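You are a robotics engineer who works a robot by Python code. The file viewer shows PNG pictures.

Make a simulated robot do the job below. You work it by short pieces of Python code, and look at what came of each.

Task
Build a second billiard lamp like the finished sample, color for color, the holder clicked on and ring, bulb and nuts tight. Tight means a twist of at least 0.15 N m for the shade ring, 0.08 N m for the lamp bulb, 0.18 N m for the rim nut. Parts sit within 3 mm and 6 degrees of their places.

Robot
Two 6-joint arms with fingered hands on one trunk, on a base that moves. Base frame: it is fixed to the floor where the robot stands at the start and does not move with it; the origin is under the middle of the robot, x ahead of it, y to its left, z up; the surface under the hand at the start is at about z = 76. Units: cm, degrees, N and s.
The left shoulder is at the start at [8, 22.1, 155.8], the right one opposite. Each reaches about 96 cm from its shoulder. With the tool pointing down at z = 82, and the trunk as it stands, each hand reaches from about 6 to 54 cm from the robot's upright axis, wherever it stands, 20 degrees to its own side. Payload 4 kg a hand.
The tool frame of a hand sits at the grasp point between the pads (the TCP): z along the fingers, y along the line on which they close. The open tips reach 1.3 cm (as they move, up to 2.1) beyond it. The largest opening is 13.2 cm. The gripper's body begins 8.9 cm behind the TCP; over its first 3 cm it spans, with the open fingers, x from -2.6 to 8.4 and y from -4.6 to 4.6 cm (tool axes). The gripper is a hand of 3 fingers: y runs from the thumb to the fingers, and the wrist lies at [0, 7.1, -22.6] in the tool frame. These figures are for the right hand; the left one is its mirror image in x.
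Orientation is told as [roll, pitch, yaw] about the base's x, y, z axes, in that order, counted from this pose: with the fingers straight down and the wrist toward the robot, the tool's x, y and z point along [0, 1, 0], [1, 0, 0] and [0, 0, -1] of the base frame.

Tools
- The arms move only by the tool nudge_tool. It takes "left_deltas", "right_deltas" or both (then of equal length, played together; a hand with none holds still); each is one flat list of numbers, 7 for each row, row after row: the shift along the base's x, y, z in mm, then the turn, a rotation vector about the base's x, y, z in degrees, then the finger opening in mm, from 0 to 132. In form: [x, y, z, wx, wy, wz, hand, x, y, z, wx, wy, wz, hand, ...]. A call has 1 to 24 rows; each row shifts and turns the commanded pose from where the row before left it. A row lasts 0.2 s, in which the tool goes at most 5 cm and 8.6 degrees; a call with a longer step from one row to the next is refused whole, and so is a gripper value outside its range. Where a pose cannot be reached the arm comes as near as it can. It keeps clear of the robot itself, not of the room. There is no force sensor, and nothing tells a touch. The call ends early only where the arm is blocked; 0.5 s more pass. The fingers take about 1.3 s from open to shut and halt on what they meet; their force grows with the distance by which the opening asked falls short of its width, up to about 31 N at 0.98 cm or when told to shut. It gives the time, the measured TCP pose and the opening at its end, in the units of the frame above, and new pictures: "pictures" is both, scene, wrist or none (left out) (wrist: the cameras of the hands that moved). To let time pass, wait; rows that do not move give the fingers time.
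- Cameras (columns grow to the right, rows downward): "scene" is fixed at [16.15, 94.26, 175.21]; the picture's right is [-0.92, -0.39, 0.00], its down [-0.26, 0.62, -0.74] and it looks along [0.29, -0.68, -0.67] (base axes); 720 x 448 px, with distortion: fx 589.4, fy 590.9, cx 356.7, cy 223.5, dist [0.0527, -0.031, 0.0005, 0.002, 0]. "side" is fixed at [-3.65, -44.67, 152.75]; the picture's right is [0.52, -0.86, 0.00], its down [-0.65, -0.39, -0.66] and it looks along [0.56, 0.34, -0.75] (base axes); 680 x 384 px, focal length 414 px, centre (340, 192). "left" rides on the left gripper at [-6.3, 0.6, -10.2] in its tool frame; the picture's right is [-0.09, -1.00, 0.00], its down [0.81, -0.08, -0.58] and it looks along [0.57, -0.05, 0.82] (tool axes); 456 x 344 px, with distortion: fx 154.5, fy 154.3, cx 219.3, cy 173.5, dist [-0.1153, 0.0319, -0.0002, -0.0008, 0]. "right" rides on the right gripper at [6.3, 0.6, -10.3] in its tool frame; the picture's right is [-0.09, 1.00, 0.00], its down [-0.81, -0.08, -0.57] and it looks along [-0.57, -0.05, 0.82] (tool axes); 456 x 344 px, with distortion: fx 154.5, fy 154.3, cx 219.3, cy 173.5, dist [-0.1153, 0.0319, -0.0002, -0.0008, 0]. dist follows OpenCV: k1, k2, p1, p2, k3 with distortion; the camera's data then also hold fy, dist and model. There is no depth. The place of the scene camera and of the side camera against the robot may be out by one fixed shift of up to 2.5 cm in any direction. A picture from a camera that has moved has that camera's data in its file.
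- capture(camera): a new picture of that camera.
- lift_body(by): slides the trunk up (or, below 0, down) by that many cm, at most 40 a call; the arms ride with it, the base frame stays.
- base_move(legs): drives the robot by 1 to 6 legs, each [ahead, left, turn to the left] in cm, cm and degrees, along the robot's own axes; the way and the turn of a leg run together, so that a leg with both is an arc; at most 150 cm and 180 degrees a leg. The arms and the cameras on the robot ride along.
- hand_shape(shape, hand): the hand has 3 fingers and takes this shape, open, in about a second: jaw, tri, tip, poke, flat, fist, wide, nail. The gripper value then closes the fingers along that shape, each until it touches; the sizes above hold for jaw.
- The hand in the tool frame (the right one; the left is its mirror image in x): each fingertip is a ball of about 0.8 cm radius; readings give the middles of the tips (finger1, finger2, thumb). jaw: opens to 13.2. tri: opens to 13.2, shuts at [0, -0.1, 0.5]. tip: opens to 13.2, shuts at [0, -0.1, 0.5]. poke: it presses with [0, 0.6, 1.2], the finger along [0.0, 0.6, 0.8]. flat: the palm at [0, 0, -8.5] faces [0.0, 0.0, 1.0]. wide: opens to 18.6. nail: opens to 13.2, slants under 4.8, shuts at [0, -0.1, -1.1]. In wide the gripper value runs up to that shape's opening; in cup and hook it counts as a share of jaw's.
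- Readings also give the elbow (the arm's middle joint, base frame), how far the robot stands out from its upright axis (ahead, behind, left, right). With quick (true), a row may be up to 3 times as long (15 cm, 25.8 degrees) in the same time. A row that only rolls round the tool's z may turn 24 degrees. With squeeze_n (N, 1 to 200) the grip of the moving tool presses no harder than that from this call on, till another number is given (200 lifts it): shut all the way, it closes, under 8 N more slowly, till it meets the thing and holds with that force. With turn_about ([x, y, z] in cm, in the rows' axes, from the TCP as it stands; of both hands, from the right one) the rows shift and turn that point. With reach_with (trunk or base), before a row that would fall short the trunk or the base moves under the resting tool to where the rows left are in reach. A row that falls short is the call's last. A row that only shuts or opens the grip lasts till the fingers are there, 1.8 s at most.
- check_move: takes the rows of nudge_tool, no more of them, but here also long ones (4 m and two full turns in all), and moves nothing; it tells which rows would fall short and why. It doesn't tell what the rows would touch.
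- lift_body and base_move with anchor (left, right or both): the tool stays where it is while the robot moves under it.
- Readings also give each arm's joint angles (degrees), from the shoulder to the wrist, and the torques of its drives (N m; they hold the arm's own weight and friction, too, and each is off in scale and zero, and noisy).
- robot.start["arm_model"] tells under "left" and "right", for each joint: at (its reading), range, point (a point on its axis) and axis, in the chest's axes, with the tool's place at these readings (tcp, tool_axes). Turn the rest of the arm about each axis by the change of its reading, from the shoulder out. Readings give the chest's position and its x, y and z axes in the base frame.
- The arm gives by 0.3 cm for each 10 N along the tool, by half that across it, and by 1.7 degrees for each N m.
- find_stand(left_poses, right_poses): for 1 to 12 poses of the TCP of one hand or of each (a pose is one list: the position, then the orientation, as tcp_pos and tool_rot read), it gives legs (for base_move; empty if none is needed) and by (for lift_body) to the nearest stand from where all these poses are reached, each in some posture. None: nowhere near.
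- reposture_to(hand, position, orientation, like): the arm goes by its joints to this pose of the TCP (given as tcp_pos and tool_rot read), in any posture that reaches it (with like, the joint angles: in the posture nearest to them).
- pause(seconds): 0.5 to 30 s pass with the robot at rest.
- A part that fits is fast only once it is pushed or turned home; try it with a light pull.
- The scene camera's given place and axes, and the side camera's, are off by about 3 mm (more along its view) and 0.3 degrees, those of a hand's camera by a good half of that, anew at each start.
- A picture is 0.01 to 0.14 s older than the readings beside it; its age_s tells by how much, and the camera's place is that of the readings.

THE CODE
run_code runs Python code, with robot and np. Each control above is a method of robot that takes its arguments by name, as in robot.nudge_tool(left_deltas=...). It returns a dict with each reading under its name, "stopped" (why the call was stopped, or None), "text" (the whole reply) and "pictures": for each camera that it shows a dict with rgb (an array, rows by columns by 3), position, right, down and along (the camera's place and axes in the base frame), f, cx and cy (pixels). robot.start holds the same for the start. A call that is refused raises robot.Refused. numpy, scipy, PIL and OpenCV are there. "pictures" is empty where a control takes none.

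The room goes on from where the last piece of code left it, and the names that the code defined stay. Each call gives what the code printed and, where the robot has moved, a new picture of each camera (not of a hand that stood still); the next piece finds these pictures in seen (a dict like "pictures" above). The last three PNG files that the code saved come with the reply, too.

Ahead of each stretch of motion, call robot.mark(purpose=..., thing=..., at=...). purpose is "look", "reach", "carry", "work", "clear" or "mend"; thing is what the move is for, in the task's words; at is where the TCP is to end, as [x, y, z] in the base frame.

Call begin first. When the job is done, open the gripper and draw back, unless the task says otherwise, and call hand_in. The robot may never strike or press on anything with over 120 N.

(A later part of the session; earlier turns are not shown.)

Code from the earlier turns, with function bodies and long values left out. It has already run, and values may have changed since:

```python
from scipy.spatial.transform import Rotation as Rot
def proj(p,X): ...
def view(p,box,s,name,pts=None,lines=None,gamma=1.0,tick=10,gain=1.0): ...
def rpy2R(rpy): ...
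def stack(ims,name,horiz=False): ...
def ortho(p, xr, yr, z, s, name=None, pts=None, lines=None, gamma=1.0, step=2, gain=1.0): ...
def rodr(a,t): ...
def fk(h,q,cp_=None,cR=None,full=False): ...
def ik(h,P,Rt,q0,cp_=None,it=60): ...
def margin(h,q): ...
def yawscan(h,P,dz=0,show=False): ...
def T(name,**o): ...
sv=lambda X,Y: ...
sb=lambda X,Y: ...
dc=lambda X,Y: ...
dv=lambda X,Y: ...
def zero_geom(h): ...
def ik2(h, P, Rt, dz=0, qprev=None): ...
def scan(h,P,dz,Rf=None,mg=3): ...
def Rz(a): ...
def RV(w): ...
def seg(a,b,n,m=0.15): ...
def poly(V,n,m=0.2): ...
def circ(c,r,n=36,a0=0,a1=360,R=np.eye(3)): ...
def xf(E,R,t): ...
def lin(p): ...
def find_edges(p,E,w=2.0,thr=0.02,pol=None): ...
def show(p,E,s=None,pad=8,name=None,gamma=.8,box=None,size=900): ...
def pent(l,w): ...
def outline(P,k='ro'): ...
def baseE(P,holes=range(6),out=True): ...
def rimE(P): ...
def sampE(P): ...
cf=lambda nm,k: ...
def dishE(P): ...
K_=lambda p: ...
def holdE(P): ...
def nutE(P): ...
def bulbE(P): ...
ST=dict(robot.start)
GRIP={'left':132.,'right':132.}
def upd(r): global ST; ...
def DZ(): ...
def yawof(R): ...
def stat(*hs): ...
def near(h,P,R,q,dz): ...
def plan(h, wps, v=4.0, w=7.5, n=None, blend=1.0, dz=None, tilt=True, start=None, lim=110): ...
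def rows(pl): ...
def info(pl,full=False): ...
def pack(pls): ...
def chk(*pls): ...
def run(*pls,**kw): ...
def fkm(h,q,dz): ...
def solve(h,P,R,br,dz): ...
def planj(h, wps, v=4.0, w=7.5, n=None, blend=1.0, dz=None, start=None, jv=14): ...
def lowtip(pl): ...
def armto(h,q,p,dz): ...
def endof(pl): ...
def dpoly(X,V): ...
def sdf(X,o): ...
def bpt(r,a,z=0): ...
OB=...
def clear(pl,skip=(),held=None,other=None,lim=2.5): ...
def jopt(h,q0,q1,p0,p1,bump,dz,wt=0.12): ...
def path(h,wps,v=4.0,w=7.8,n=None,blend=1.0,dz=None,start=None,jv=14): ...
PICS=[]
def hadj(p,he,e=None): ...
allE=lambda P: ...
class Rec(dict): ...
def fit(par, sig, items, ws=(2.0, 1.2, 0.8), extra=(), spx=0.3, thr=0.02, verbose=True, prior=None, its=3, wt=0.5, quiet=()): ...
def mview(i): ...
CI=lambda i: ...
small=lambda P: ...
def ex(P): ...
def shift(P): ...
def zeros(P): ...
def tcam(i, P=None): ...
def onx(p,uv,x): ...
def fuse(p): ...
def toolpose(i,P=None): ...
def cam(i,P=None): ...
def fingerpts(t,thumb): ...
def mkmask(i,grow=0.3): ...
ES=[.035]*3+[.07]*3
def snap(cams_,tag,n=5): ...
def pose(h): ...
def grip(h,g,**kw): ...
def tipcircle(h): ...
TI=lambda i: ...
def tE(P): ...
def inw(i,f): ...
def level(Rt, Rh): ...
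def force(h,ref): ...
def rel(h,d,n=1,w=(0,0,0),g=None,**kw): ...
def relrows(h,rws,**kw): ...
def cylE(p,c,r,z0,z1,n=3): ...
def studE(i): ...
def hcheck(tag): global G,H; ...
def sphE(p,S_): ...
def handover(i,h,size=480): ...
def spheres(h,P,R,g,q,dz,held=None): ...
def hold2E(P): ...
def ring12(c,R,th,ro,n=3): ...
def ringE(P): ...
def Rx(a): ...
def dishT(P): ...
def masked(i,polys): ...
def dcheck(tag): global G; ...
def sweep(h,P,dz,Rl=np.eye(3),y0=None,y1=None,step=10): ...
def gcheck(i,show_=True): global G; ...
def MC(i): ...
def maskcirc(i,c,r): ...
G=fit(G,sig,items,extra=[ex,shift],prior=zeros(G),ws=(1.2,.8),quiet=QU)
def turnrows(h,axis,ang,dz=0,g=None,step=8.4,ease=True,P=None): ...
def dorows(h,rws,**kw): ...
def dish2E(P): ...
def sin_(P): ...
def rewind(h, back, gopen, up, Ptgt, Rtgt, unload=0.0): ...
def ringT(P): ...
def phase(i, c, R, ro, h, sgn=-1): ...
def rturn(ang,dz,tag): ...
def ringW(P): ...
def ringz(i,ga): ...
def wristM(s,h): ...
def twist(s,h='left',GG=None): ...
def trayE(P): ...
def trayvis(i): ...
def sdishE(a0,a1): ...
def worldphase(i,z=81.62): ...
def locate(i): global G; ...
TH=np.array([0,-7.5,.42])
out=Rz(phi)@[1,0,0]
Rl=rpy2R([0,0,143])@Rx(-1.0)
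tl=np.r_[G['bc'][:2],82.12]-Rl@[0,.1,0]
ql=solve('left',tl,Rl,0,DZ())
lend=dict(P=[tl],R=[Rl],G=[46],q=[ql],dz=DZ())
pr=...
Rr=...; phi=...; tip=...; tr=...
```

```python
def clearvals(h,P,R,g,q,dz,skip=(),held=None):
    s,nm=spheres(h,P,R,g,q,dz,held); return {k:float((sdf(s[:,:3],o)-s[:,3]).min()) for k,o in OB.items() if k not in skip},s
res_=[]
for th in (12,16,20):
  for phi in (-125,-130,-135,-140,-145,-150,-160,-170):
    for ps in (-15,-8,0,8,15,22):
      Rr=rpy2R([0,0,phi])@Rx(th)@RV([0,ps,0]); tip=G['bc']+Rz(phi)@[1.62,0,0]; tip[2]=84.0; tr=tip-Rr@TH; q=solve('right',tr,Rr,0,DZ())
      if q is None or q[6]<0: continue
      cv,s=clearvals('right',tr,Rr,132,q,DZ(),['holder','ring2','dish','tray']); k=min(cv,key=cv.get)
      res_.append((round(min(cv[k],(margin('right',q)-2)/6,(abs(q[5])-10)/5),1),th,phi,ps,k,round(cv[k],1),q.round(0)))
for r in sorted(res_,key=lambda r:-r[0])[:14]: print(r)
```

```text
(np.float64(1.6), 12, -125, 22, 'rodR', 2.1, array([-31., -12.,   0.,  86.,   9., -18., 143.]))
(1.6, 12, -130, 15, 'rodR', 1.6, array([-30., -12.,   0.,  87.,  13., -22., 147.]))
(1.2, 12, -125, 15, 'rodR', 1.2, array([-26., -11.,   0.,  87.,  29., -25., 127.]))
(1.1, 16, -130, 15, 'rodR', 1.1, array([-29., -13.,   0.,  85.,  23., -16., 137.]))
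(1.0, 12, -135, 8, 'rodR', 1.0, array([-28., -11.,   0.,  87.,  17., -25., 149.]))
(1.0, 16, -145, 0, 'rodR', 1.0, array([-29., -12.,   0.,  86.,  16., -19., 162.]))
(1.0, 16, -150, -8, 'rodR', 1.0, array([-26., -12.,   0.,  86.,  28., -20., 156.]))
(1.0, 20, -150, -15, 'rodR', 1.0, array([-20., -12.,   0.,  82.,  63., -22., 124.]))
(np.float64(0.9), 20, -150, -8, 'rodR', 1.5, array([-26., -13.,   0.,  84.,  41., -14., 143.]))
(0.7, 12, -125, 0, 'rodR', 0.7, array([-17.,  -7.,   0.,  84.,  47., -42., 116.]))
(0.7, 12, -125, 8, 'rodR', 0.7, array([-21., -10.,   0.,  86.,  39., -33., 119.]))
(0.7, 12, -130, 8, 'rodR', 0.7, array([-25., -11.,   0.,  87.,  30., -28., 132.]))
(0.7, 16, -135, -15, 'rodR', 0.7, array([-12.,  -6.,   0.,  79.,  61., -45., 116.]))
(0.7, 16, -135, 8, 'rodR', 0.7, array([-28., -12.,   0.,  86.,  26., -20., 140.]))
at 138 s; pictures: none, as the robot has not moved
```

```python
phi=-127; Rr=rpy2R([0,0,phi])@Rx(13)@RV([0,20,0]); tip=G['bc']+Rz(phi-8)@[1.62,0,0]; tip[2]=84.0; tr=tip-Rr@TH; out=Rz(-140)@[1,0,0]
q=solve('right',tr,Rr,0,DZ())
for y in (146,130,115,100,85):
    R_l=rpy2R([0,0,y]); clear(dict(h='right',P=[tr],R=[Rr],G=[132],q=[q],dz=DZ()),other=dict(P=[tl],R=[R_l],G=[46],q=[solve('left',tl,R_l,0,DZ())],dz=DZ()),skip=list(OB))
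Rl=rpy2R([0,0,136])@Rx(-1.0); tl=np.r_[G['bc'][:2],82.1]-Rl@[0,.1,0]; ql=solve('left',tl,Rl,0,DZ()); lend=dict(P=[tl],R=[Rl],G=[46],q=[ql],dz=DZ())
pr=path('right',[((52,-20,98),rpy2R([0,0,-115])@Rx(4),70),(tr+out*9+[0,0,13],rpy2R([0,0,-124])@Rx(9)@RV([0,12,0]),132),(tr+out*4+[0,0,3],Rr,132),(tr+[0,0,.7],Rr,132,'c',1.5)],v=3.5,blend=1.3); info(pr); clear(pr,other=lend); chk(pr)
```

```text
clear right {'other': (1.2, 'finger/finger', 0)}
  clear right {'other': (2.2, 'finger/finger', 0)}
  clear right {'other': (2.1, 'finger/finger', 0)}
  clear right {'other': (1.7, 'finger/finger', 0)}
  clear right {'other': (1.4, 'finger/finger', 0)}
right 19 rows; max step 33.3 mm 3.0 deg min margin 25 max dq 9 end q [-32. -13.   0.  88.   8. -19. 147.] max tilt 24
  clear right {'other': (1.6, 'finger/finger', 19), 'holder': (0.6, 'finger', 19), 'ring2': (2.2, 'finger', 19), 'dish': (2.5, 'finger', 19)}
every row is in reach
right fingertips at the last pose, as now bent (base frame): [[44.3, -5.3, 83.0], [42.6, -3.8, 82.2], [45.8, -1.3, 83.6]]
at 138 s; pictures: scene, side
```

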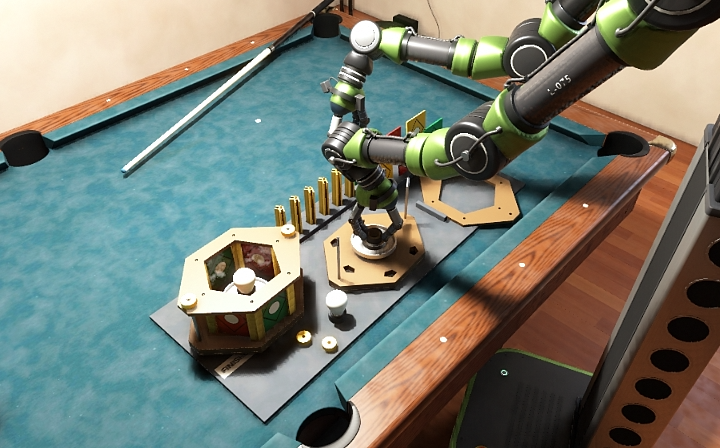

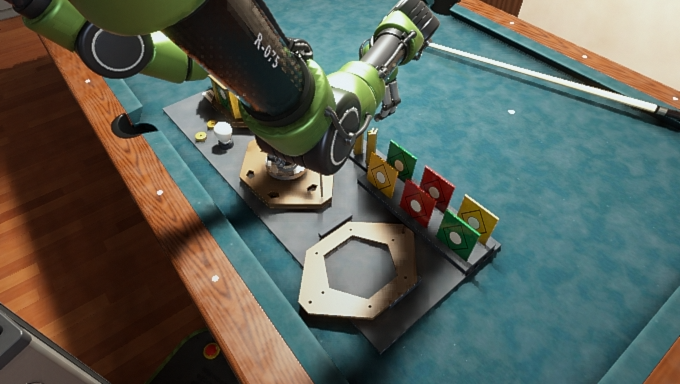

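```python
robot.mark(purpose='reach',thing='holder (steady it with the right thumb), shade ring (left hand)',at=[round(float(x),1) for x in tr])
relrows('left',[[0,0,2,0,0,0,60]])
P,R=pose('left'); P=np.r_[P[:2],83.4]; back=136-yawof(R); z=-R[:,2]; n=9; wts=np.ones(n); wts[0]=wts[-1]=.5
rl=[[0,0,3,0,0,0,60]]+[[0,0,0]+list(z*back*w_/wts.sum())+[60] for w_ in wts]
R1=RV(z*back)@R; dw=np.degrees(Rot.from_matrix(Rl@R1.T).as_rotvec()); d=(tl-P-[0,0,.3])*10
rl+=[list(np.r_[d[:2],0])+list(dw)+[60]]+[[0,0,d[2]*f,0,0,0,60] for f in (.3,.3,.25,.15)]
rr=rows(pr); rl+=[[0,0,0,0,0,0,60]]*(len(rr)-len(rl))
r=upd(robot.nudge_tool(left_deltas=[float(x) for rw in rl for x in rw],right_deltas=[float(x) for x in rr.ravel()])); GRIP.update(left=60.,right=132.)
stat(); il,ir,js=snap(['left','right','scene'],'thumb over holder'); locate(il); locate(ir)
P,R=pose('right'); t_=P+R@np.array(ST['right_fingertips'][2]); print('thumb',t_.round(2),'want',tip.round(2),'left',pose('left')[0].round(2),tl.round(2)); print(worldphase(il))
stack([show(cam(il),np.vstack([hold2E(G),sphE(cam(il),[np.r_[t_,.8]])]),size=600,pad=35,gamma=.7),show(cam(ir),np.vstack([hold2E(G),sphE(cam(ir),[np.r_[t_,.8]])]),size=600,pad=35,gamma=.7)],'a.png',True)
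```

```text
left tcp [50.28, 3.93, 82.15] rot [0.2, -1.2, 136.2] w 5.97 jaw tips [[-1.21, 3.81, 0.51], [1.26, 3.68, 0.55], [0.08, -3.9, 0.35]] 
    q [-19.9, 5.2, 0.0, 72.8, 21.8, -43.8, 145.0] tq [0.17, 10.01, 1.77, 8.7, 0.2, 0.41, 0.05]
right tcp [44.43, -2.95, 83.53] rot [20.0, 13.0, -127.1] w 13.21 jaw tips [[1.19, 7.38, 0.47], [-1.15, 7.39, 0.52], [0.04, -7.5, 0.35]] 
    q [-32.2, -13.0, 0.0, 87.6, 5.9, -18.4, 149.4] tq [0.59, 3.73, -0.62, 9.93, 0.06, 0.75, -0.1]
clock 143.2 dz -3.2 base [-0.05, 0.17, 0.0]
pics [(70, 'left'), (71, 'right'), (72, 'scene')]
thumb [48.97  2.89 84.89] want [49.15  2.72 84.  ] left [50.31  3.95 82.15] [50.36  3.8  82.1 ]
('hand yaw 136.2 phase in hand 18 world 28', array([0.43, 0.49, 0.46, 0.48, 0.4 , 0.36, 0.32, 0.26, 0.2 , 0.15, 0.22,
       0.31, 0.36, 0.41, 0.44]))
at 143 s; pictures: scene, right, left, side, a.png
```

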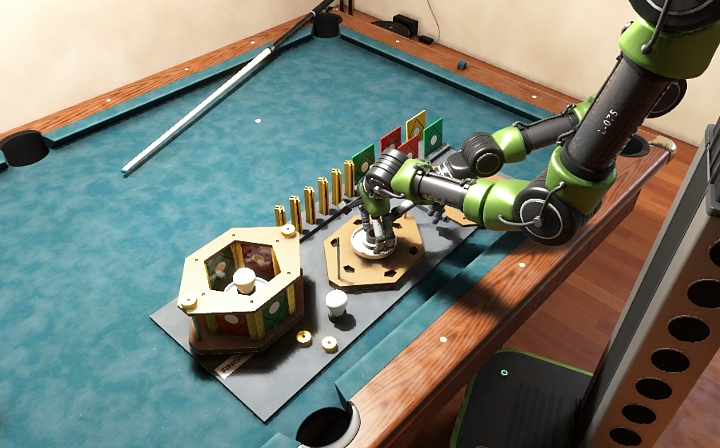

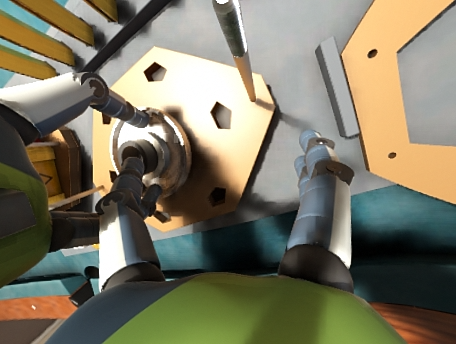

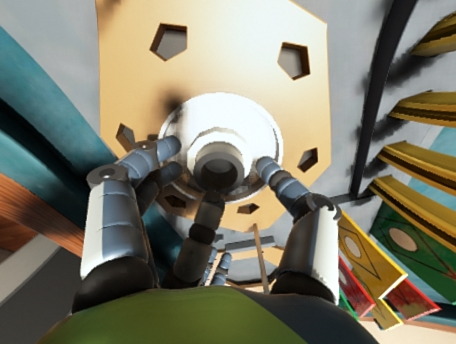

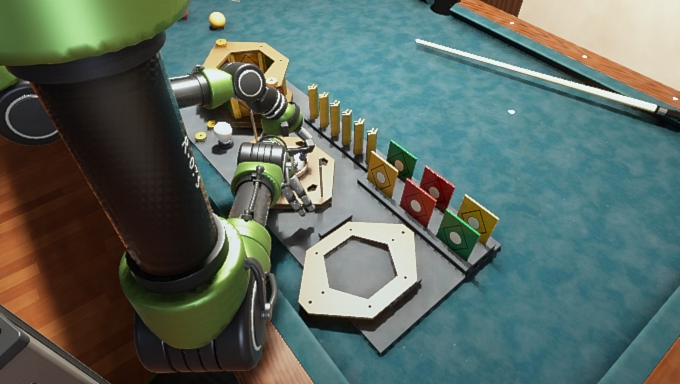

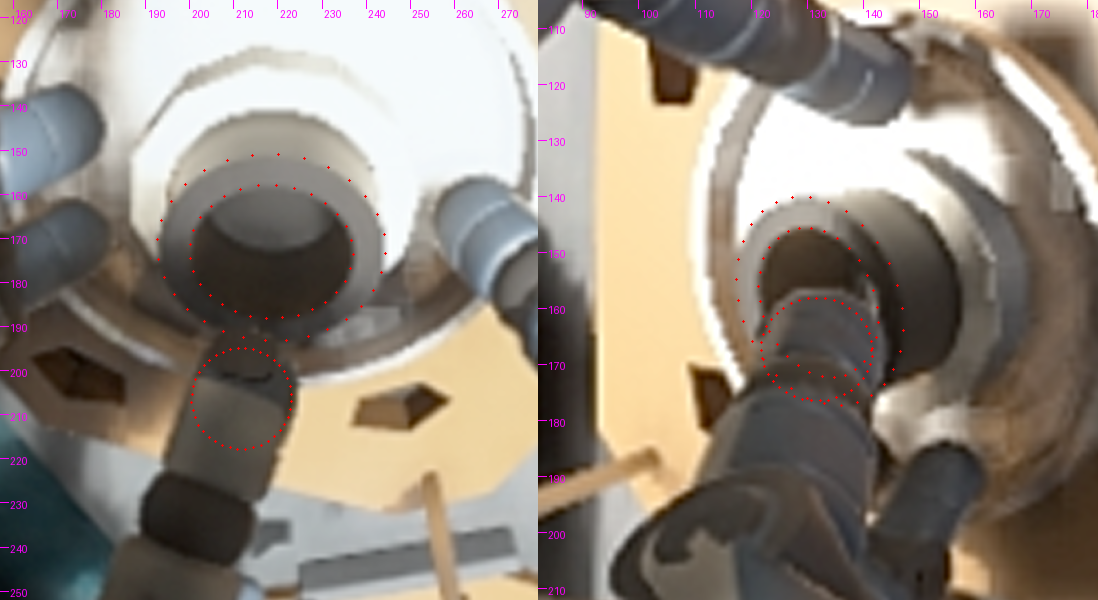

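```python
relrows('left',[[.5,-1.2,-.5,0,0,0,58],[0,0,0,0,0,0,0]],squeeze_n=6); print(ST['left_fingertips'],ST['left_tcp_pos'])
robot.mark(purpose='work',thing='holder (hold it against turning)',at=[44.4,-3.0,82.0])
REF=dict(ST); PR0=pose('right')[0]
relrows('right',[[0,-.3,-4,0,0,0,132]]*3+[[0,0,-3,0,0,0,132]]*3,squeeze_n=200)
def thumb(): P,R=pose('right'); t_=P+R@np.array(ST['right_fingertips'][2]); return t_.round(2),round(float(np.linalg.norm(t_[:2]-G['bc'][:2])),2)
print(force('right',REF),(pose('right')[0]-PR0).round(2),ST['right_tool_rot'],ST['right_fingertips'],thumb())
```

```text
[[-1.18, 3.26, 0.45], [1.16, 3.13, 0.41], [0.03, -3.19, 0.42]] [50.29, 3.65, 82.1]
F [-5.3 -3.7 24.4] M [ 0.69 -0.47 -0.43] dtq [-0.78 -4.99 -9.23  0.18 -3.35  0.12] [ 0.11  0.23 -1.53] [20.2, 14.9, -127.2] [[1.19, 7.38, 0.47], [-1.15, 7.39, 0.52], [-0.03, -7.92, 0.16]] (array([49.21,  3.37, 83.86]), 1.19)
at 146 s; pictures: scene, right, left, side
```

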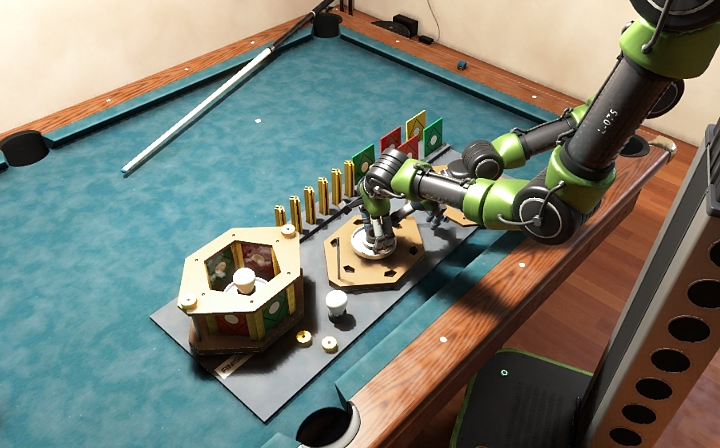

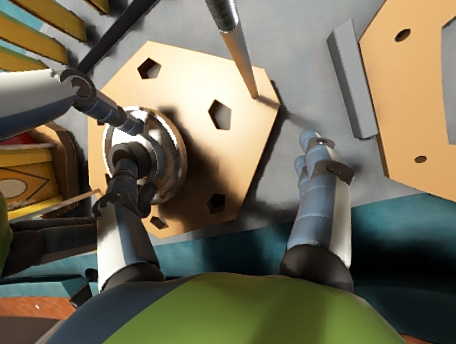

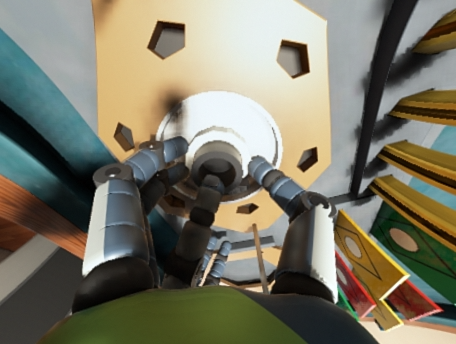

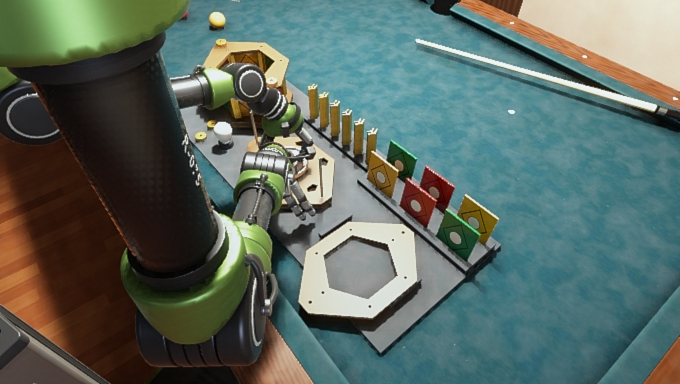

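```python
robot.mark(purpose='work',thing='shade ring (tighten)',at=[50.3,3.8,82.1])
i=snap(['left'],'ring held')[0]; locate(i); print(worldphase(i)[0],twist(ST)); ims=[view(cam(i),(165,105,275,215),4.5,None,gamma=1.2)]
REFR=dict(ST)
for k in range(2):
    dorows('left',turnrows('left',G['bc'],-16,step=5)); i=snap(['left'],'ring tighten')[0]; locate(i)
    print(worldphase(i)[0],twist(ST),ST['left_fingertips'],ST['left_width'],'\n  right',force('right',REFR),thumb()); ims.append(view(cam(i),(165,105,275,215),4.5,None,gamma=1.2))
stack(ims,'a.png',True)
```

```text
pics [(73, 'left')]
hand yaw 136.2 phase in hand 18 world 28 twist(cw+) -0.10 +-0.08  Fx 0.2 Mx -0.08
pics [(74, 'left')]
hand yaw 120.3 phase in hand 16 world 14 twist(cw+) 0.16 +-0.07  Fx -0.9 Mx 0.16 [[-1.18, 3.26, 0.45], [1.16, 3.13, 0.41], [0.03, -3.19, 0.42]] 4.71 
  right F [-1.8  3.   7.9] M [ 0.02 -0.11 -0.09] dtq [ 1.59 -3.29 -3.64 -0.1  -1.19 -0.07] (array([49.52,  3.31, 83.64]), 0.95)
pics [(75, 'left')]
hand yaw 104.7 phase in hand 10 world 5 twist(cw+) 0.33 +-0.06  Fx -1.6 Mx 0.06 [[-1.18, 3.26, 0.45], [1.16, 3.13, 0.41], [0.03, -3.19, 0.42]] 4.66 
  right F [-1.9  4.7  8.6] M [ 0.02 -0.17 -0.04] dtq [ 2.3  -4.1  -4.24 -0.26 -1.43 -0.1 ] (array([49.2 ,  3.15, 83.8 ]), 1.3)
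at 150 s; pictures: scene, right, left, side, a.png
```

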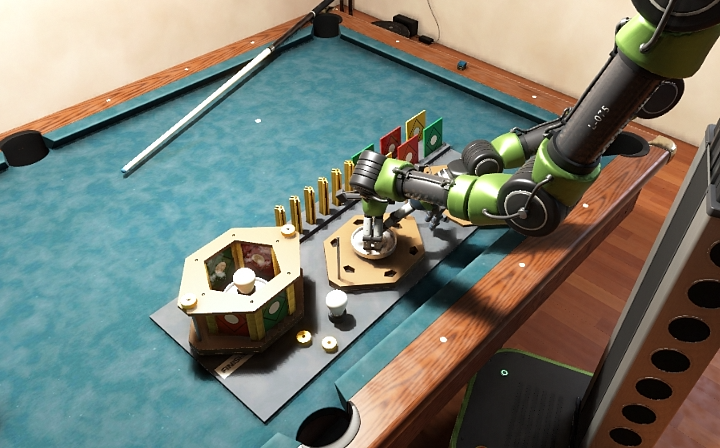

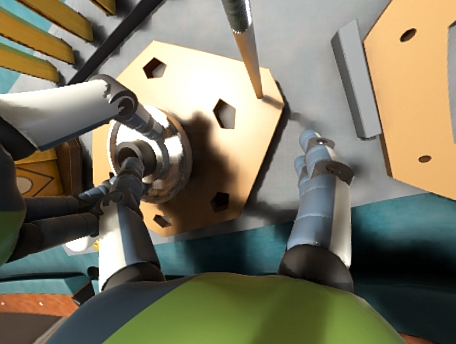

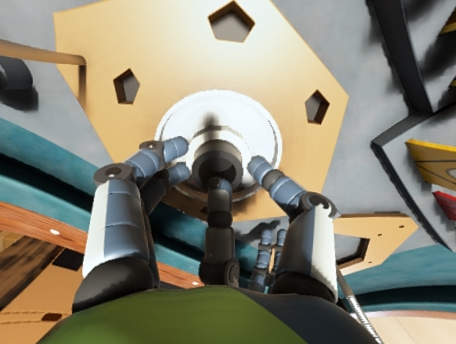

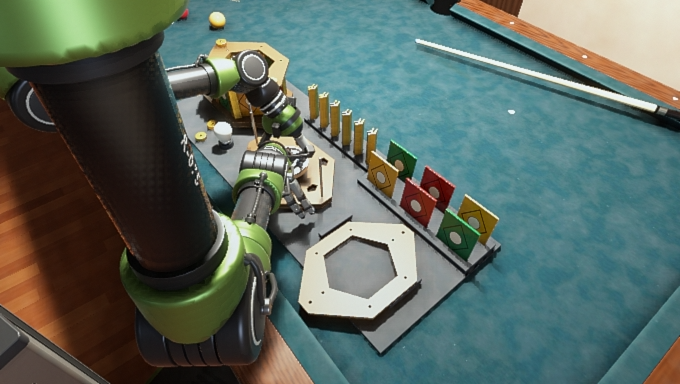

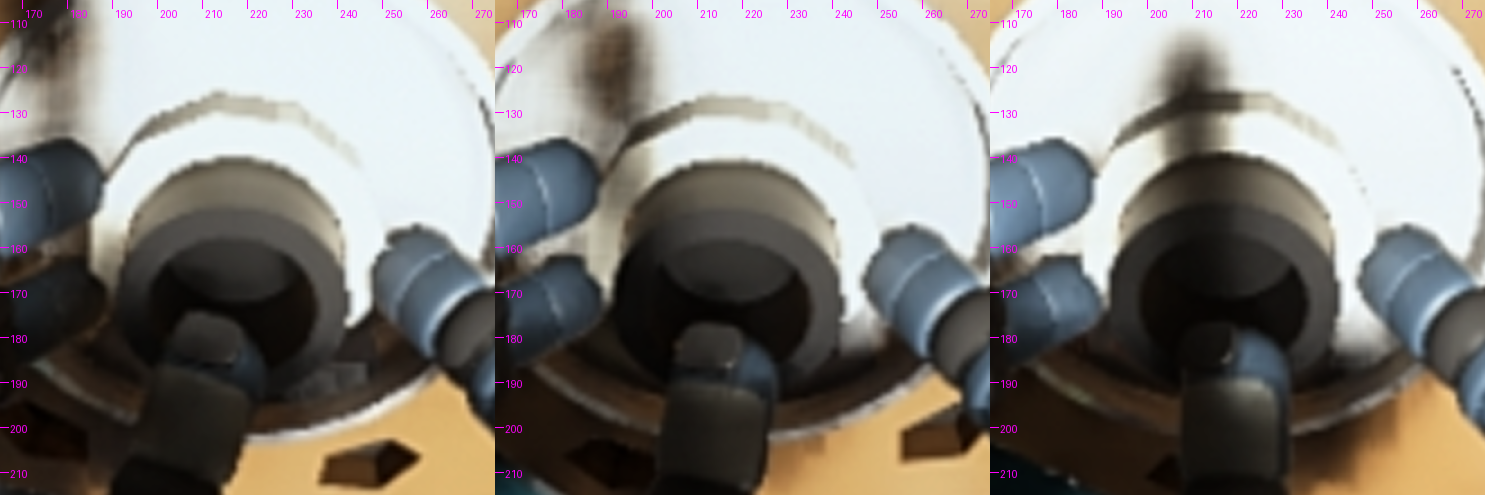

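```python
dorows('left',turnrows('left',G['bc'],-10,step=5)); i=snap(['left'],'ring tighten 3')[0]; locate(i)
print(worldphase(i),twist(ST),ST['left_fingertips'],ST['left_width'],'\n  right',force('right',REFR),thumb()); ims.append(view(cam(i),(165,105,275,215),4.5,None,gamma=1.2))
stack(ims[-2:],'a.png',True)
```

```text
pics [(76, 'left')]
('hand yaw 94.4 phase in hand 8 world 26', array([0.41, 0.37, 0.31, 0.23, 0.17, 0.18, 0.31, 0.35, 0.38, 0.45, 0.45,
       0.51, 0.5 , 0.5 , 0.46])) twist(cw+) 0.22 +-0.06  Fx -1.4 Mx -0.19 [[-1.27, 3.09, 0.47], [1.16, 3.13, 0.41], [0.03, -3.19, 0.42]] 4.71 
  right F [-2.1  6.1  7.3] M [ 0.03 -0.22  0.16] dtq [ 2.74 -3.89 -3.9  -0.61 -1.33 -0.06] (array([49.26,  3.33, 83.69]), 1.16)
at 151 s; pictures: scene, left, side, a.png
```

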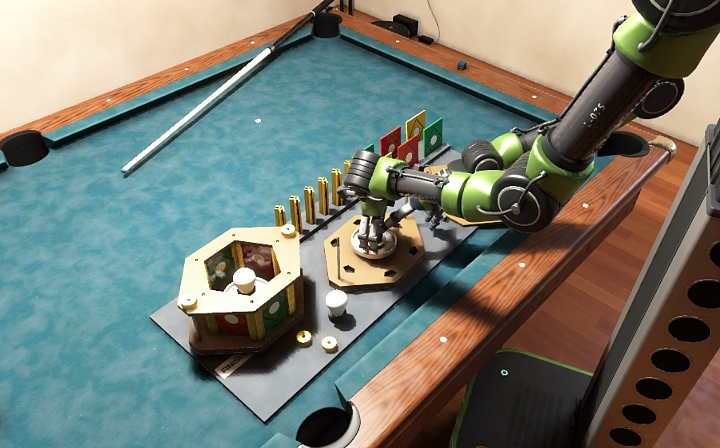

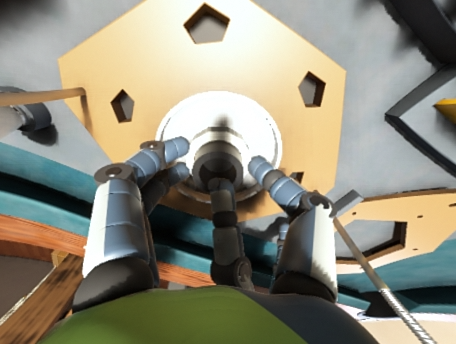

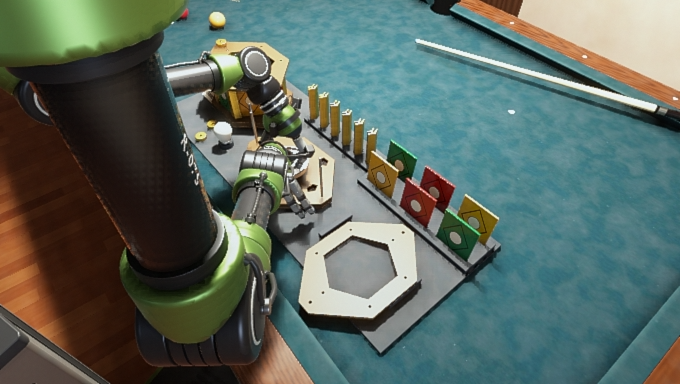

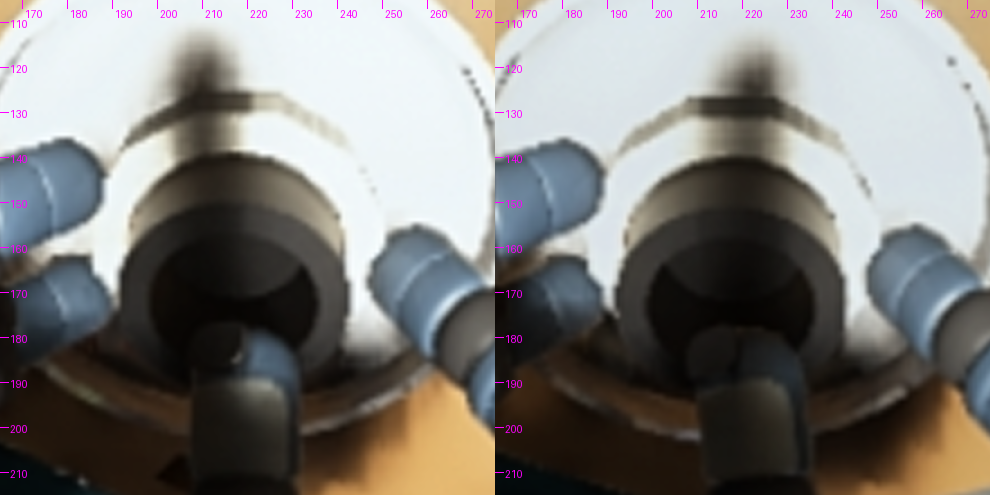

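```python
P,R=pose('right'); q=np.array(ST['right_joint angles'])
for y in (80,70,60):
    R_l=rpy2R([0,0,y]); clear(dict(h='right',P=[P],R=[R],G=[136],q=[q],dz=DZ()),other=dict(P=[tl],R=[R_l],G=[46],q=[solve('left',tl,R_l,0,DZ())],dz=DZ()),skip=list(OB))
dorows('left',turnrows('left',G['bc'],-17,step=5)); i=snap(['left'],'ring tighten 4')[0]; locate(i)
print(worldphase(i),twist(ST),ST['left_fingertips'],ST['left_width'],'\n  right',force('right',REFR),thumb(),ST['right_fingertips'][2]); ims.append(view(cam(i),(165,105,275,215),4.5,None,gamma=1.2))
stack(ims[-2:],'a.png',True)
```

```text
clear right {'other': (1.8, 'finger/finger', 0)}
  clear right {'other': (1.3, 'finger/finger', 0)}
  clear right {'other': (0.6, 'finger/finger', 0)}
pics [(77, 'left')]
('hand yaw 77.6 phase in hand 22 world 26', array([0.43, 0.46, 0.45, 0.54, 0.53, 0.56, 0.61, 0.48, 0.42, 0.42, 0.26,
       0.19, 0.21, 0.41, 0.45])) twist(cw+) 0.17 +-0.06  Fx -1.7 Mx -0.19 [[-1.27, 3.09, 0.47], [1.16, 2.91, 0.4], [-0.02, -3.3, 0.36]] 4.75 
  right F [-4.1  5.2 10.4] M [ 0.01 -0.28  0.08] dtq [ 2.94 -3.61 -4.55 -0.43 -1.44 -0.07] (array([49.26,  3.31, 83.72]), 1.17) [0.0, -7.45, 0.39]
at 152 s; pictures: scene, left, side, a.png
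```

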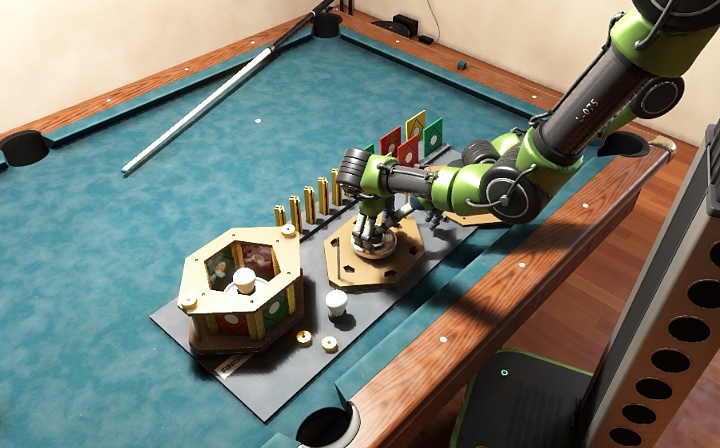

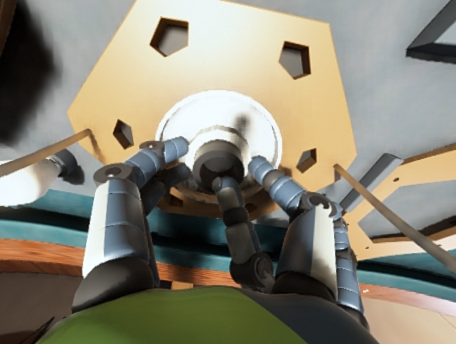

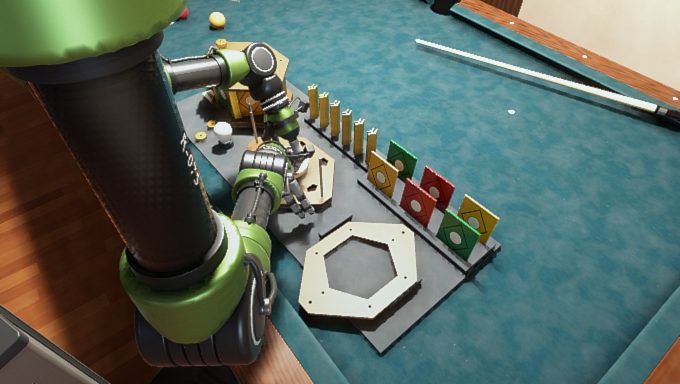

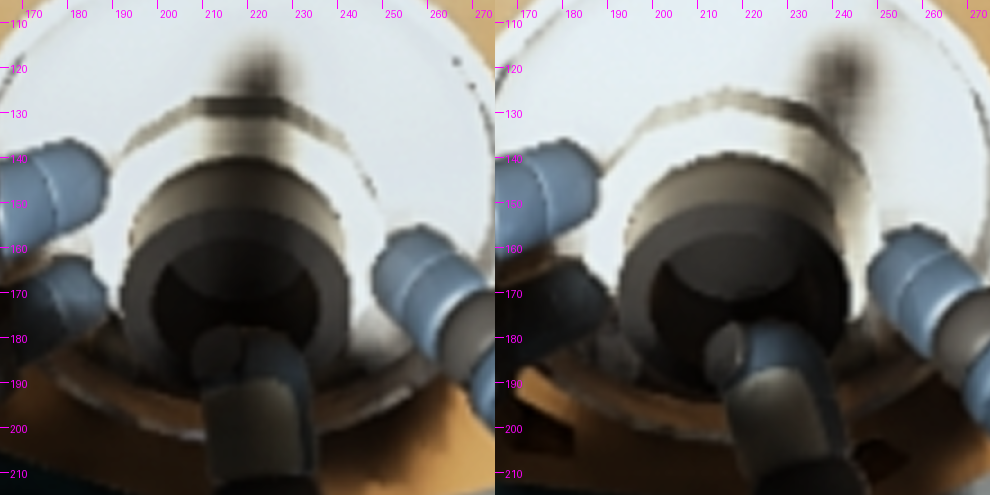

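```python
relrows('left',[[0,0,0,0,0,0,0]],squeeze_n=9)
dorows('left',turnrows('left',G['bc'],-9,step=4)); i=snap(['left'],'ring tighten 5')[0]; locate(i)
print(worldphase(i),twist(ST),ST['left_fingertips'],ST['left_width'],'\n  right',force('right',REFR),thumb(),ST['right_fingertips'][2])
H,H2=ringz(i,worldphase(i)[1].argmin()*2); print('ring top %.2f holder top %.2f'%(H['gz'],H2['hz']))
```

```text
pics [(78, 'left')]
('hand yaw 69.0 phase in hand 22 world 17', array([0.44, 0.54, 0.52, 0.57, 0.49, 0.48, 0.43, 0.38, 0.34, 0.26, 0.23,
       0.21, 0.31, 0.33, 0.38])) twist(cw+) 0.32 +-0.06  Fx -3.0 Mx -0.24 [[-1.16, 3.15, 0.43], [1.21, 2.81, 0.39], [0.02, -3.26, 0.35]] 4.69 
  right F [-4.4  5.6 11.2] M [ 0.08 -0.34  0.12] dtq [ 3.1  -3.84 -4.96 -0.58 -1.64 -0.07] (array([49.23,  3.4 , 83.68]), 1.16) [-0.06, -7.43, 0.41]
ring top 81.61 holder top 83.22
at 154 s; pictures: scene, left, side
```

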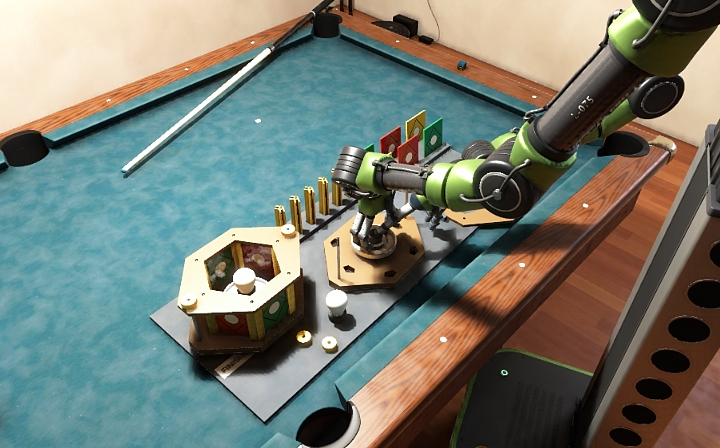

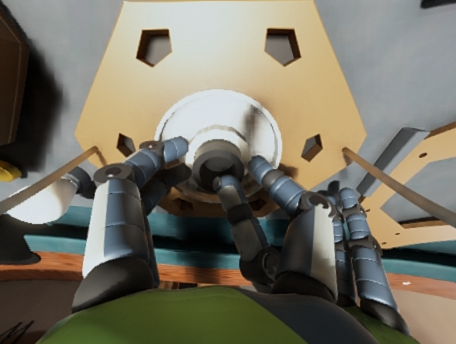

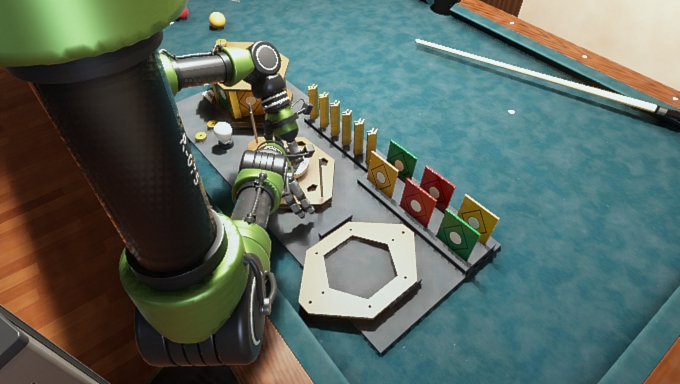

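```python
robot.mark(purpose='clear',thing='shade ring and holder',at=[50.3,3.8,85.3])
relrows('left',[[0,0,0,0,0,0,58]]); print(twist(ST))
o=Rz(-150)@[1,0,0]
relrows('right',[[0,0,6,0,0,0,132],[0,0,8,0,0,0,132]]+[list(o*3+[0,0,5])+[0,0,0,132]]+[list(o*s)+[0,0,0,132] for s in (10,18,18,11)]); print(thumb())
upd(robot.lift_body(by=3.2)); stat(); il,ir=snap(['left','right'],'ring done'); locate(il); locate(ir); print(worldphase(il)[0])
ims=[]
for i in (6,21,25,40,48,58):
    c=cam(i); u=proj(c,np.r_[G['uc'][:2],80.3])[0]; k=5.2*154/np.linalg.norm(c['position']-G['uc']); ims.append(view(c,(u[0]-k,u[1]-k,u[0]+k,u[1]+k),210/k,None,gamma=1.2))
stack([stack(ims[:3],None,True),stack(ims[3:],None,True)],'a.png')
```

```text
twist(cw+) -0.06 +-0.06  Fx -0.5 Mx 0.18
(array([44.05, -0.44, 84.78]), 7.58)
left tcp [50.29, 3.67, 85.22] rot [0.3, -1.0, 68.3] w 5.76 jaw tips [[-1.19, 3.64, 0.53], [1.24, 3.68, 0.47], [-0.02, -3.77, 0.42]] 
    q [-15.3, 16.9, 0.0, 57.0, 39.2, -81.6, 75.0] tq [0.25, 13.37, 1.83, 7.6, 0.47, 0.03, 0.1]
right tcp [39.44, -6.12, 86.37] rot [20.1, 13.0, -127.2] w 13.19 jaw tips [[1.19, 7.38, 0.47], [-1.15, 7.39, 0.52], [0.03, -7.47, 0.38]] 
    q [-32.2, -21.4, 0.0, 93.6, 6.8, -16.0, 148.5] tq [1.27, 0.65, -0.63, 9.87, 0.0, 0.65, -0.07]
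clock 158.7 dz 0.1 base [-0.05, 0.17, 0.0]
pics [(79, 'left'), (80, 'right')]
hand yaw 68.3 phase in hand 20 world 18
at 159 s; pictures: scene, right, left, side, a.png
```

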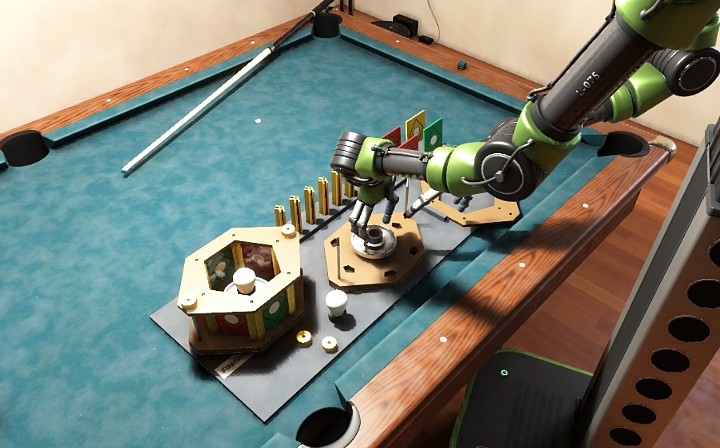

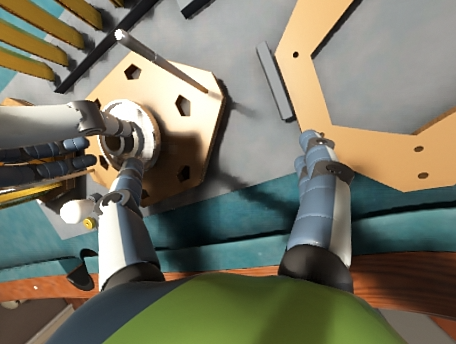

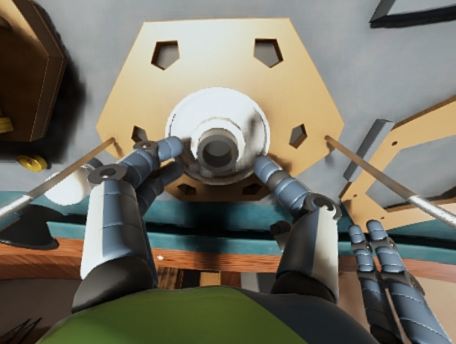

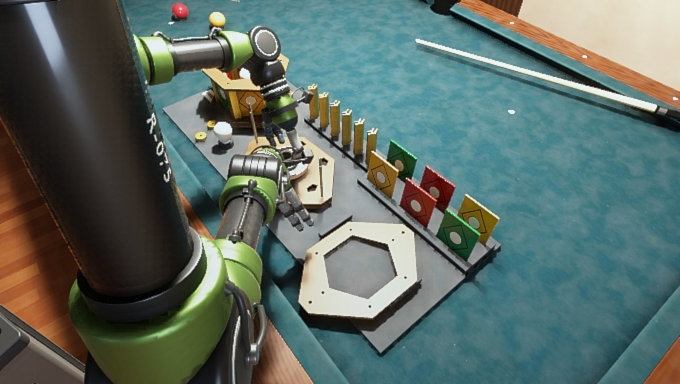

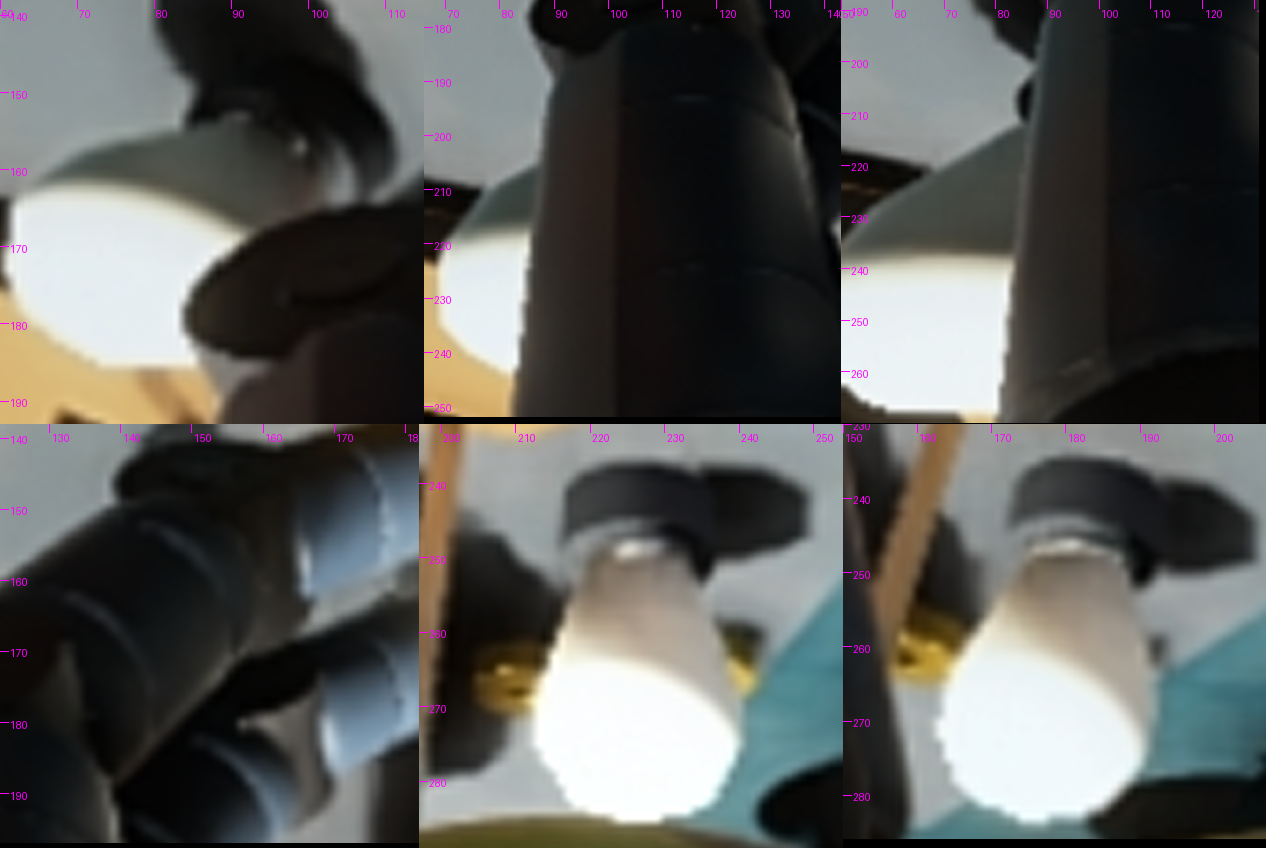

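```python
def revsil(p,c,prof,R=np.eye(3),n=2):
    # silhouette points of a solid of revolution; prof: (r,z) along the axis R[:,2]
    cl=R.T@(p['position']-c); D_=np.hypot(cl[0],cl[1]); a0=np.arctan2(cl[1],cl[0]); E=[]
    for (r0,z0),(r1,z1) in zip(prof[:-1],prof[1:]):
        k=(r1-r0)/(z1-z0); ra=r0+k*(cl[2]-z0); x=np.clip(ra/D_,-.999,.999); da=np.arccos(x)
        for s in (1,-1):
            u=np.array([np.cos(a0+s*da),np.sin(a0+s*da),0]); E.append(seg(u*r0+[0,0,z0],u*r1+[0,0,z1],n))
    return xf(np.vstack(E),R,c)
G.update(ub=np.array([50.58,24.07,82.4]),ur=2.15,ur0=1.3,uh=1.0)
def bulbS(i):
    def f(P):
        p=cam(i); c=P['ub']; E=revsil(p,c,[(P['ur0'],-3.4),(P['ur'],-.4)],n=8)
        # dome as a flattened ellipsoid
        Sx=np.array([P['ur'],P['ur'],P['uh']]); v=(p['position']-c)/Sx; d=np.linalg.norm(v); v=v/d; a=np.cross(v,[0,0,1.]); a/=np.linalg.norm(a); b=np.cross(a,v)
        t=np.linspace(.1,np.pi-.1,14); pts=(v/d+np.sqrt(1-1/d**2)*(np.outer(np.cos(t),a)+np.outer(np.sin(t),b)))*Sx+c; tg=(np.outer(-np.sin(t),a)+np.outer(np.cos(t),b))*Sx
        return np.vstack([E,np.c_[pts,tg/np.linalg.norm(tg,axis=1)[:,None]]])
    return f
for i in (48,58,69,65): PICS[i]['mask']=PICS[i]['mask'].copy(); PICS[i]['mask'][268:286,150:250]=False
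ids=(0,1,2,4,6,48,58,69)
G=fit(G,dict(ub=.3,ur=.2,ur0=.2,uh=.4),[(CI(i),bulbS(i)) for i in ids],ws=(2,1.2,.8))
ex_=lambda i:np.vstack([bulbS(i)(G),circ(np.r_[G['ub'][:2],76.8],1.75,30),circ(np.r_[G['ub'][:2],78.2],1.75,30)])
stack([stack([show(cam(i),ex_(i),size=330,pad=4,gamma=1.1) for i in k],None,True) for k in (ids[:4],ids[4:])],'a.png')
```

```text
n,med: 28:0.14 30:0.18 27:0.18 18:0.18 16:0.20 26:0.18 27:0.19 27:0.21
   ub [50.47 24.15 82.09] +- [0.01 0.02 0.05]
   ur 2.252 +- [0.01]
   ur0 1.375 +- [0.03]
   uh 1.879 +- [0.06]
at 159 s; pictures: a.png
```

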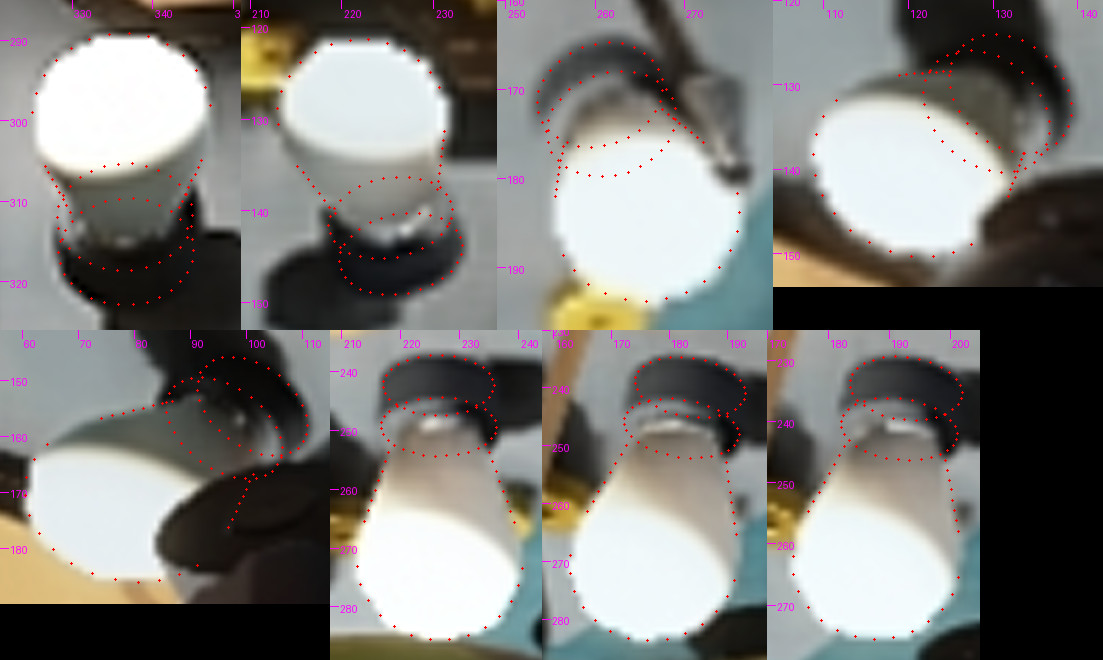

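```python
H=fit({**G,'ub':np.r_[G['sc'][:2],86.5]},dict(ub=[.05,.05,.5]),[(CI(i),(lambda f:(lambda P:f(P)[16:]))(bulbS(i))) for i in (0,1,2,4,6,40)],ws=(3,1.2,.8)); SB=H['ub'][2]
OB['bulb']=('c',G['ub'],83.9,2.25)
P,R=pose('left'); Rl=rpy2R([0,0,140])@Rx(-1); tl=np.r_[G['ub'][:2],82.0]-Rl@[0,.12,.47]
pl=path('left',[(P+[-.5,1,3],rpy2R([0,0,75]),60,'c',2.5),((45.5,12,90),105,60),((46.5,21,89.5),130,60),(tl+[0,0,3.6],Rl,60)],v=3,blend=1.3); info(pl); clear(pl,skip=['tray'])
p3=path('left',[(tl,None,None)],start=endof(pl)); info(p3); clear(p3,skip=['tray'])
```

```text
n,med: 14:0.17 14:0.26 14:0.23 14:0.14 14:0.23 14:0.24
   ub [68.23 29.52 86.56] +- [0.02 0.02 0.02]
left 13 rows; max step 27.4 mm 7.8 deg min margin 32 max dq 7 end q [ 10.   2.   0.  78.  35. -58. 117.] max tilt 1
  clear left {'holder': (1.7, 'finger', 0), 'ring2': (2.5, 'finger', 0), 'other': (2.8, 'finger/finger', 0), 'rodL': (1.6, 'finger', 11), 'bulb': (1.5, 'finger', 13)}
left 3 rows; max step 17.1 mm 0.0 deg min margin 56 max dq 4 end q [ 10.   4.   0.  70.  37. -52. 113.] max tilt 1
  clear left {'bulb': (0.9, 'finger', 3), 'sample': (2.4, 'cam', 3)}
at 159 s; pictures: none, as the robot has not moved
```

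```python
pl=path('left',[(P+[-.5,1,3],rpy2R([0,0,75]),60,'c',2.5),((45,12,90),105,60),((46,22,89.5),130,60),(tl+[0,0,3.6],Rl,60),(tl,Rl,58,'c',1.6)],v=3,blend=1.3); info(pl); clear(pl,skip=['tray'])
robot.mark(purpose='reach',thing='lamp bulb',at=[round(float(x),1) for x in tl])
run(pl); i=snap(['left'],'at bulb')[0]
G=fit(G,{'e%d'%i:ES},[(CI(i),baseE),(CI(i),nutE),(CI(i),sampE)],prior=zeros(G))
H=fit(G,dict(ub=.1),[(CI(i),bulbS(i))]); P,R=pose('left'); print('bulb in tool',((H['ub']-P)@R).round(2),ST['left_fingertips'])
show(cam(i),np.vstack([bulbS(i)(H),circ(np.r_[G['ub'][:2],78.0],1.75,30)]),size=600,pad=25,name='a.png');
```

```text
left 16 rows; max step 28.5 mm 7.4 deg min margin 32 max dq 7 end q [ 10.   4.   0.  70.  37. -52. 113.] max tilt 1
  clear left {'holder': (1.7, 'finger', 0), 'ring2': (2.5, 'finger', 0), 'other': (2.8, 'finger/finger', 0), 'rodL': (2.1, 'finger', 11), 'bulb': (0.8, 'finger', 16), 'sample': (2.4, 'cam', 16)}
  left at [50.57 24.3  82.57] [0.1, -1.3, 139.6] err [-0.    0.23  0.1 ] [ 0.1  0.3 -0.4] w 5.82
pics [(81, 'left')]
n,med: 99:0.12 28:0.36 2:0.04
   e81 [ 0.01 -0.09  0.02  0.01  0.03  0.07] +- [0.01 0.01 0.01 0.05 0.04 0.03]
n,med: 27:0.15
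   ub [50.42 24.14 82.02] +- [0.02 0.02 0.04]
bulb in tool [0.11 0.06 0.55] [[-1.11, 3.73, 0.48], [1.24, 3.68, 0.47], [-0.02, -3.77, 0.42]]
at 162 s; pictures: scene, left, side, a.png
```

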